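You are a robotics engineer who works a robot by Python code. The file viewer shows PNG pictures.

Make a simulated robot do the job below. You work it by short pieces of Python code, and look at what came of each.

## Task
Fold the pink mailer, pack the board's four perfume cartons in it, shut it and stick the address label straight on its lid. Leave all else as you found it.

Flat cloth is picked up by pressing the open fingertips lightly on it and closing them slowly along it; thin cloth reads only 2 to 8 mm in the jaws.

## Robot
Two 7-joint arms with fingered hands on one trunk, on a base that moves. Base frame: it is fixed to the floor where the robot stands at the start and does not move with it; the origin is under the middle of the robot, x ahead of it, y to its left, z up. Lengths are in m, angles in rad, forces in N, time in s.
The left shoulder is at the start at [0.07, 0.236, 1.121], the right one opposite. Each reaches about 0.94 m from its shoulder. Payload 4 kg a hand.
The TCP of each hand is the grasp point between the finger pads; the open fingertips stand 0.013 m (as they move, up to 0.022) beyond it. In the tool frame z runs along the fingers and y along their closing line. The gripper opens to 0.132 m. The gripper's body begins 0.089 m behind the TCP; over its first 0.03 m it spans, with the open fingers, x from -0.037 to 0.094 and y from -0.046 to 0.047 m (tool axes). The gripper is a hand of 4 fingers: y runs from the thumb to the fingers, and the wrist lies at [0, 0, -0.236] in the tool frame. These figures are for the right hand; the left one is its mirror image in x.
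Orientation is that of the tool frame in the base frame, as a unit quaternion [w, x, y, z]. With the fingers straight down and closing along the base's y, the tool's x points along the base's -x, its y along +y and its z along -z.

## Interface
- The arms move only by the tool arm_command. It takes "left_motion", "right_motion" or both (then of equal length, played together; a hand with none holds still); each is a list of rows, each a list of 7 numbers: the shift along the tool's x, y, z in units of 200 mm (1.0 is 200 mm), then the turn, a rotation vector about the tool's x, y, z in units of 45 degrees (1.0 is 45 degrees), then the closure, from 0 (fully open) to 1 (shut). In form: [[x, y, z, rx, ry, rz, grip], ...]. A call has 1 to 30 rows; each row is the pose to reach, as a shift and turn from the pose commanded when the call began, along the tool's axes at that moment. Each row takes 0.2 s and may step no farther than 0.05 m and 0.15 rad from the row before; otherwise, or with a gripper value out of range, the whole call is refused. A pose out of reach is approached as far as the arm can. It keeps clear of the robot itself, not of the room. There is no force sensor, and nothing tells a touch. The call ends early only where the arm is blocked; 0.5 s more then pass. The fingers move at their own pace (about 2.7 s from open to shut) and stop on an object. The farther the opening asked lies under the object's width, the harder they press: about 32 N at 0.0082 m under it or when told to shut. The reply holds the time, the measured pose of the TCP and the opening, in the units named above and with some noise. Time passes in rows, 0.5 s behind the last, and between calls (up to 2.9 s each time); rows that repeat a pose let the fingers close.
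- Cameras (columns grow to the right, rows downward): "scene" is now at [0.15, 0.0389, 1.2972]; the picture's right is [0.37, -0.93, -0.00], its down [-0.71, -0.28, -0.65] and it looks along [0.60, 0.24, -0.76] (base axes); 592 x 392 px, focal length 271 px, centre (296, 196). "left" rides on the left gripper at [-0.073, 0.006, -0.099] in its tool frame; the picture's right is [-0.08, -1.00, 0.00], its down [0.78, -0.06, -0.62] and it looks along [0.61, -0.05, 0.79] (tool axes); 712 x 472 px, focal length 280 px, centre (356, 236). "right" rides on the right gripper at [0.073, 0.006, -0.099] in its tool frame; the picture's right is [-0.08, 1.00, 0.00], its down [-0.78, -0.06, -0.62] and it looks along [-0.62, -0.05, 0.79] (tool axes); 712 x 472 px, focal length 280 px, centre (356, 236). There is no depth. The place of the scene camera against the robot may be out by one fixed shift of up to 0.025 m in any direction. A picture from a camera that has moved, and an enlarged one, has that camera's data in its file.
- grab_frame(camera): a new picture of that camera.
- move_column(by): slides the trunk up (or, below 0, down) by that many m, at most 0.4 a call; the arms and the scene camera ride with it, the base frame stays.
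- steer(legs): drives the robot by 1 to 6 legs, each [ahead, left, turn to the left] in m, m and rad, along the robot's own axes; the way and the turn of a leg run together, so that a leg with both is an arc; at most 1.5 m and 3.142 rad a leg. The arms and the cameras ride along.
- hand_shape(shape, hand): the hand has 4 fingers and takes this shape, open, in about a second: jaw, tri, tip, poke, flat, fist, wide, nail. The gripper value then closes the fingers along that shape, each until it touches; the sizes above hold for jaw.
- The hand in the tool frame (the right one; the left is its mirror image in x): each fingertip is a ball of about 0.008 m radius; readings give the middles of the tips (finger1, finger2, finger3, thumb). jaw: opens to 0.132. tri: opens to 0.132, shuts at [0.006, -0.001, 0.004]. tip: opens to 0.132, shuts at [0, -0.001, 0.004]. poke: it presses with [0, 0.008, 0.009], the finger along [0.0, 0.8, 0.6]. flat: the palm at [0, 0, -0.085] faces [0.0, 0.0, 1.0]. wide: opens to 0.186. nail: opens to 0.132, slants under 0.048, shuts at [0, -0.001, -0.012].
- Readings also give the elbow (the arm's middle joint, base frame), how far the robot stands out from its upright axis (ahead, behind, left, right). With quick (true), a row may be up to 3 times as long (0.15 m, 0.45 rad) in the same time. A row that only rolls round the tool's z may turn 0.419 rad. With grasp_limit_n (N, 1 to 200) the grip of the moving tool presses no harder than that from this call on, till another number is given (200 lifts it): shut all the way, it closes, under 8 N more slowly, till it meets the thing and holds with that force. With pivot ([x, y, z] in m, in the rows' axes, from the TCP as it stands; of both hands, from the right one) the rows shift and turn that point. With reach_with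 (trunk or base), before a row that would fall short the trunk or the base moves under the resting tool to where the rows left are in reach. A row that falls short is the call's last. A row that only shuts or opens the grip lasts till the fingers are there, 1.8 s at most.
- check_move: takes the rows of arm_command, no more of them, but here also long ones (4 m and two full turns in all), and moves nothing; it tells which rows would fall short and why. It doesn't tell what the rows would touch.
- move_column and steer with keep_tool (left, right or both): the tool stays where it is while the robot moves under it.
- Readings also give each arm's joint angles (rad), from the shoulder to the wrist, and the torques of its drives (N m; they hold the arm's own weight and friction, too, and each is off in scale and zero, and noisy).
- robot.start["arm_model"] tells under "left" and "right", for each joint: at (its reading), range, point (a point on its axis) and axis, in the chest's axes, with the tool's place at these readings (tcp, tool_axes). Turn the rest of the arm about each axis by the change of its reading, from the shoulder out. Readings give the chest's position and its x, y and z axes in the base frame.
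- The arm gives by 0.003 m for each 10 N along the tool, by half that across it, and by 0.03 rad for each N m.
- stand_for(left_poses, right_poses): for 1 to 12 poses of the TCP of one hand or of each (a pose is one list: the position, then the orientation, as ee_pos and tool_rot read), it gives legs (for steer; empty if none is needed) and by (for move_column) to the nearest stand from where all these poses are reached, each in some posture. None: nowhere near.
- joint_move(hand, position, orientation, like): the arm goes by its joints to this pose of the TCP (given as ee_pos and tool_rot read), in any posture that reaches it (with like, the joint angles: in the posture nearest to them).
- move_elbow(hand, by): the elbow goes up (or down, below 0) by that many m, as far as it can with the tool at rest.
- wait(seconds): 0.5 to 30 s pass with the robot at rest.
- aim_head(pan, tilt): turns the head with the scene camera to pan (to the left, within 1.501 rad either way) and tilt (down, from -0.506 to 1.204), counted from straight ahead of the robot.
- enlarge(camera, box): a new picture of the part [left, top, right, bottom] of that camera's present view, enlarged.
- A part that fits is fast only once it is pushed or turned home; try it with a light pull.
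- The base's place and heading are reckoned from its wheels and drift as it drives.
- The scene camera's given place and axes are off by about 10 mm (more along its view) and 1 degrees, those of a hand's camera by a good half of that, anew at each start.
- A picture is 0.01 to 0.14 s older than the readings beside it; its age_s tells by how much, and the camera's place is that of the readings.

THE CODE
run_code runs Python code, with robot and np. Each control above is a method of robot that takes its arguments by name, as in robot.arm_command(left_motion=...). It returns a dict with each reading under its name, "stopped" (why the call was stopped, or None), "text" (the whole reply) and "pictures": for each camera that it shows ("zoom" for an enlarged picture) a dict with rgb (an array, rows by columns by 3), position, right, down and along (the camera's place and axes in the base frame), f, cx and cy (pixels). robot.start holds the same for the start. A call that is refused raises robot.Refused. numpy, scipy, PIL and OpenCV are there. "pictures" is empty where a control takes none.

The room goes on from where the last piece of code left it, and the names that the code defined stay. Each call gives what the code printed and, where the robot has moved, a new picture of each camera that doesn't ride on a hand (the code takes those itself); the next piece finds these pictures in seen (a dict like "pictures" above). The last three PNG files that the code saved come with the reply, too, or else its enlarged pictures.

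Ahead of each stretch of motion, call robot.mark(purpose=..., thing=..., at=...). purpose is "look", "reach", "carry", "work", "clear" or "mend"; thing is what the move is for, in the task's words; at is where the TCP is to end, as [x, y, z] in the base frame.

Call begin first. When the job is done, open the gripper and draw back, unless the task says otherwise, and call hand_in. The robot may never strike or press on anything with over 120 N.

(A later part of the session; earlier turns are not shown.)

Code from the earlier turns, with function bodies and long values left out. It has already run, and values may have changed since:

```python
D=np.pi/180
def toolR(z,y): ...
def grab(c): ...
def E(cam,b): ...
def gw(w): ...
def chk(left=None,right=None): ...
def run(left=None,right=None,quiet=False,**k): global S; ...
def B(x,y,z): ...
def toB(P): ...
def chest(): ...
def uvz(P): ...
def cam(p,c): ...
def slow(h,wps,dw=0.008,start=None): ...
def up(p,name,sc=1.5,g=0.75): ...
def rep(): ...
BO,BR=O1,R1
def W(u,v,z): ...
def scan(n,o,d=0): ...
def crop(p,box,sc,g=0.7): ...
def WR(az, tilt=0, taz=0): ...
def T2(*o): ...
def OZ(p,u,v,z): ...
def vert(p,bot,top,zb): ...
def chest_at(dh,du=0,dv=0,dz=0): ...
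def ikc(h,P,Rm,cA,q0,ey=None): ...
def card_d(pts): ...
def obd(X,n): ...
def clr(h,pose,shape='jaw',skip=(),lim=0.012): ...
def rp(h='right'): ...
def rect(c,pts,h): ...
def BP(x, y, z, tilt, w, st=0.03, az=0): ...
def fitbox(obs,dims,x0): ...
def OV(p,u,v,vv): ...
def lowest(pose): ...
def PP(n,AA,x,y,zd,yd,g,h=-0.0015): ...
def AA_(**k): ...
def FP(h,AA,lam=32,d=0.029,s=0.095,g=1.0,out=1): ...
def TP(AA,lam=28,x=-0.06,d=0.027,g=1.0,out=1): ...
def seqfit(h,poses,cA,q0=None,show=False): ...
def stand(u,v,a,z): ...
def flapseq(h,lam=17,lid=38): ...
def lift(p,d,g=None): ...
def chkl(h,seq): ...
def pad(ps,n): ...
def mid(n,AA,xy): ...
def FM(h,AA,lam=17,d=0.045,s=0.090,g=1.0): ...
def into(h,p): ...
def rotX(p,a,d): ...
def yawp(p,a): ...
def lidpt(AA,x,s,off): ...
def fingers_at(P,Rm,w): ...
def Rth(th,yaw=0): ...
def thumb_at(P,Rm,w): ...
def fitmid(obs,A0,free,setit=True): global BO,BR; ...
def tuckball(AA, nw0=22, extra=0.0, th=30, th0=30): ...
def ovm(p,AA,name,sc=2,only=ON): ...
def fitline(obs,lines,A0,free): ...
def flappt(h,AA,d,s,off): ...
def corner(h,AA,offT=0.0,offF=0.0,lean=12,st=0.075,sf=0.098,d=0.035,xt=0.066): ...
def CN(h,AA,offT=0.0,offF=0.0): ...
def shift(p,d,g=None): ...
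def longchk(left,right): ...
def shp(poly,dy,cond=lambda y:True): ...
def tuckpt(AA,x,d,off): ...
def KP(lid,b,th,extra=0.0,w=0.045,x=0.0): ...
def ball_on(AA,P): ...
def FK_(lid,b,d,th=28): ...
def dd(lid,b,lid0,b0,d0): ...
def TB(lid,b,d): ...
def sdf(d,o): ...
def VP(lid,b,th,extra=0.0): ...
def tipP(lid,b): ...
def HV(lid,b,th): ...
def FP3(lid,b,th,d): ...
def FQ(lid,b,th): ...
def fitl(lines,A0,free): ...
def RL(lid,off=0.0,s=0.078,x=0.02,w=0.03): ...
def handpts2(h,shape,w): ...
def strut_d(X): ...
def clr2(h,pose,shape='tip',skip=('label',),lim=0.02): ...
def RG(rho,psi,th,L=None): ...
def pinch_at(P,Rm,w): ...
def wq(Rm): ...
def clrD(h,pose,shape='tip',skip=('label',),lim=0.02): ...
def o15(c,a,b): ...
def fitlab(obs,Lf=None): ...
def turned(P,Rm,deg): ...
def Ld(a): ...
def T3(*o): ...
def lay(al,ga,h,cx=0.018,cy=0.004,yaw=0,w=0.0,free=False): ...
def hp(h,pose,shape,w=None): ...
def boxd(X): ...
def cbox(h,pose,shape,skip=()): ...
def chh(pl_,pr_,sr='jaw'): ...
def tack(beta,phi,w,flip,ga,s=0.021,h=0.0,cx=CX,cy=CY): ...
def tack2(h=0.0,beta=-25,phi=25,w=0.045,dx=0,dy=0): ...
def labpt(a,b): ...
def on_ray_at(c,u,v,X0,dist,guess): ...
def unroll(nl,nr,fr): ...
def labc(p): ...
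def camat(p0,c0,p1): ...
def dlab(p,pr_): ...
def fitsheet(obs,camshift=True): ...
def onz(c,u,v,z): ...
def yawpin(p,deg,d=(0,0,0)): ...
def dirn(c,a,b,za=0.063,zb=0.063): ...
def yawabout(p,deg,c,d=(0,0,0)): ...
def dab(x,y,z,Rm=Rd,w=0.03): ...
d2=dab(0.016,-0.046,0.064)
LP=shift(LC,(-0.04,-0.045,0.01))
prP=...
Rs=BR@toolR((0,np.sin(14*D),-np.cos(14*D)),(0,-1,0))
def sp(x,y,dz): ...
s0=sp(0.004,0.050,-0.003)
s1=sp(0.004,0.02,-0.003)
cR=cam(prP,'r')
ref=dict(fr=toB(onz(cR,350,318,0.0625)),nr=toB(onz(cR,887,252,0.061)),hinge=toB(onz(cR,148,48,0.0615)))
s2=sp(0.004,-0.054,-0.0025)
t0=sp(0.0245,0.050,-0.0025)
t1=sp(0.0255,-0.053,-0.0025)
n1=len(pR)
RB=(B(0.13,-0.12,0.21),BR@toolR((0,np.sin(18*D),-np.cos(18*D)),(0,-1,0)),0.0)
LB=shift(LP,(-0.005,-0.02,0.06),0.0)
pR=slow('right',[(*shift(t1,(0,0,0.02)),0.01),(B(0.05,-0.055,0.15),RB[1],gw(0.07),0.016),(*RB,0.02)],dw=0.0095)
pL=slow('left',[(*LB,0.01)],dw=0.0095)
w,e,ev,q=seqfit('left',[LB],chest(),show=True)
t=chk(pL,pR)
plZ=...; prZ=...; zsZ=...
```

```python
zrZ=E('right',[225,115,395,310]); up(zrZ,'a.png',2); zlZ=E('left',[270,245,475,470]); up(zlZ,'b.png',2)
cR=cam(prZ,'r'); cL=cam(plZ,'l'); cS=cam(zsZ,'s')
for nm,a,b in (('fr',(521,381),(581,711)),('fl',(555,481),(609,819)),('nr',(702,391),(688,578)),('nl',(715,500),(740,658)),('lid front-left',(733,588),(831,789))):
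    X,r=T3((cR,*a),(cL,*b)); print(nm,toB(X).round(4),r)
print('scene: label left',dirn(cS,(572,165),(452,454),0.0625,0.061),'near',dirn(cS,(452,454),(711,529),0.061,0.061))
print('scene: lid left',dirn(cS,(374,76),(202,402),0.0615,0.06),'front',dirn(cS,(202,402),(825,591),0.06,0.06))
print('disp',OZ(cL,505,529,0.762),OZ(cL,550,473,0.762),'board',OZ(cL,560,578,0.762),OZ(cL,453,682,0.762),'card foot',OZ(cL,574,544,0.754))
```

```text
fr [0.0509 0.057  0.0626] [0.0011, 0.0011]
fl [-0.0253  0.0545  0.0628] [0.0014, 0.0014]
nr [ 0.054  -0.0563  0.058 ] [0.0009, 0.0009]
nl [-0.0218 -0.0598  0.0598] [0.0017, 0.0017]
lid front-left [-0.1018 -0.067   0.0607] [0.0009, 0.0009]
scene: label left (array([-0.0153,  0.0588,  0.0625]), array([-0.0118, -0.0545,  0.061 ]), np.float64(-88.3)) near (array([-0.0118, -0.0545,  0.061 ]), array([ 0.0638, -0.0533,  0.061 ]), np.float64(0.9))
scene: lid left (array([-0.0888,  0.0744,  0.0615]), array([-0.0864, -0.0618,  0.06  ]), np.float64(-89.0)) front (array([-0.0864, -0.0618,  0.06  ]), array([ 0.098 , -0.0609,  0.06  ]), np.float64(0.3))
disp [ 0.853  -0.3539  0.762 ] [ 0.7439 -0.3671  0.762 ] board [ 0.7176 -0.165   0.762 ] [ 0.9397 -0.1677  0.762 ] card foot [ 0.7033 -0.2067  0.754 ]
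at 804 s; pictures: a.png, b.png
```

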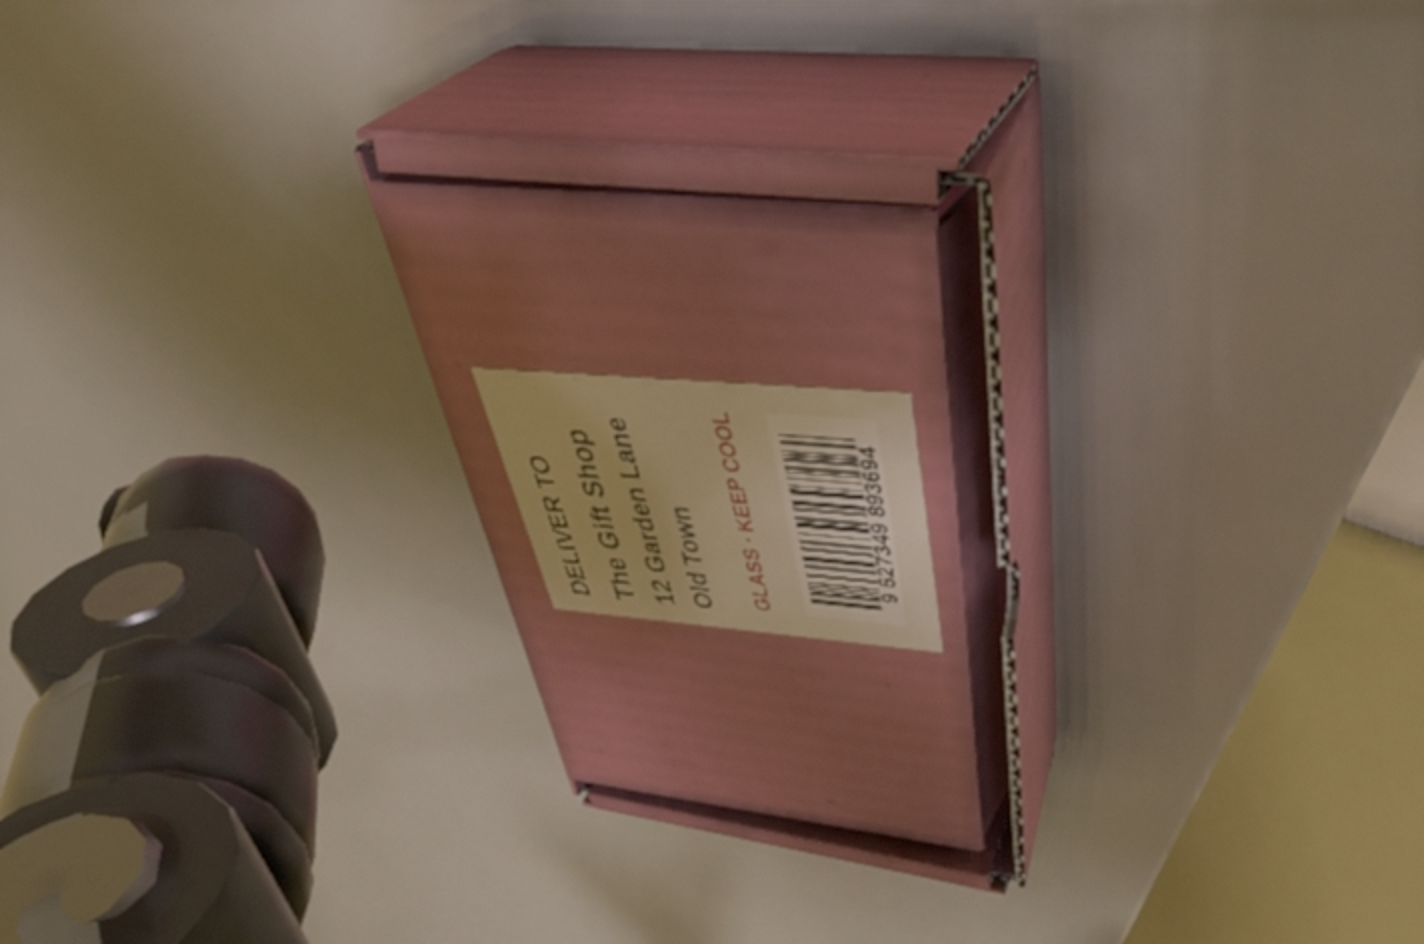

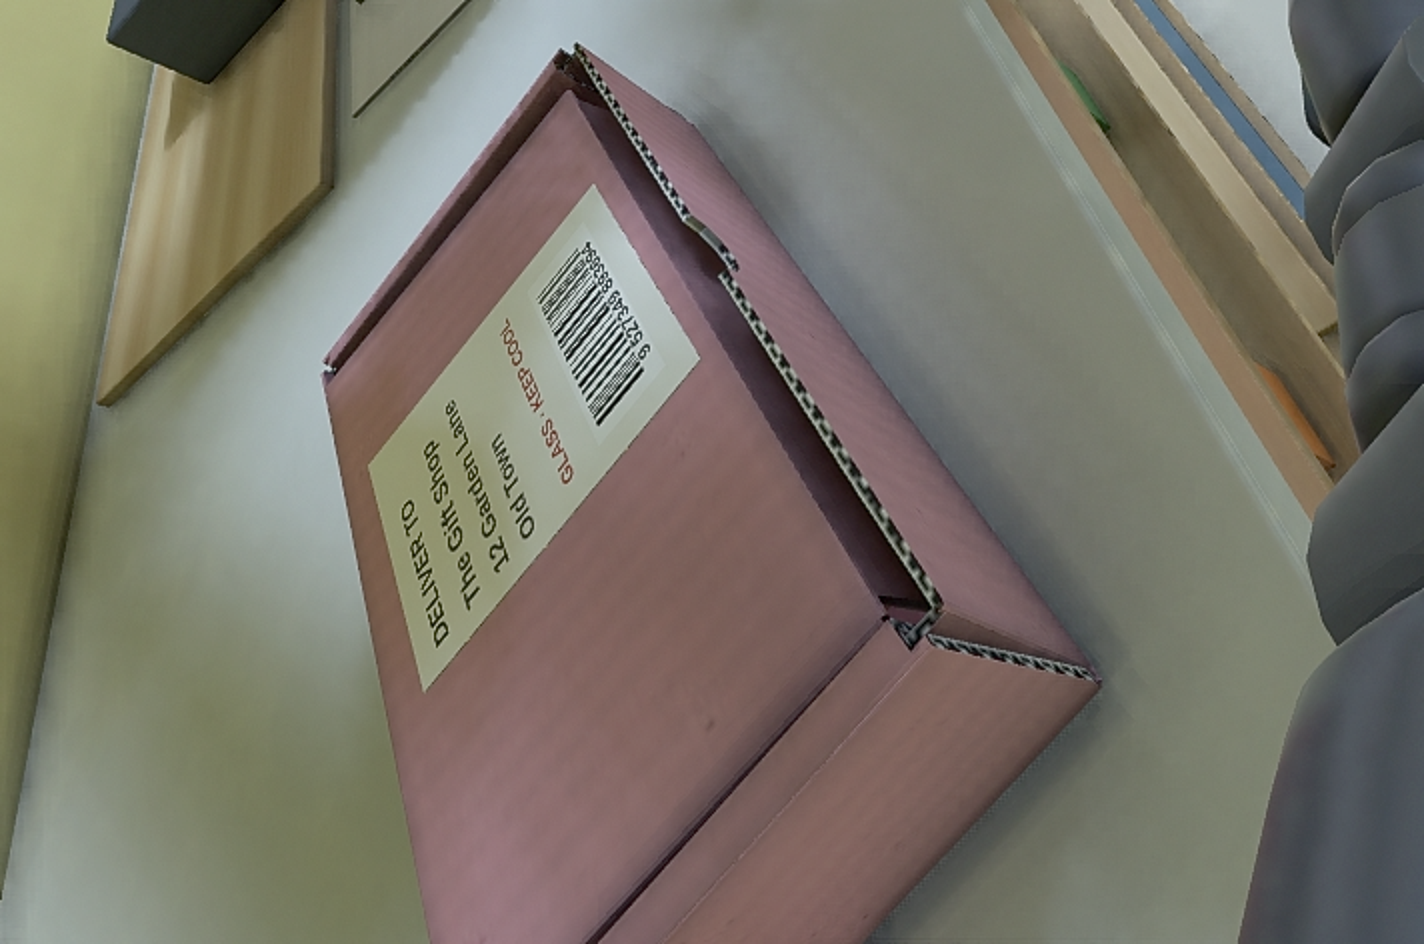

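Request:
hand_in()

```text
Handed in.
```

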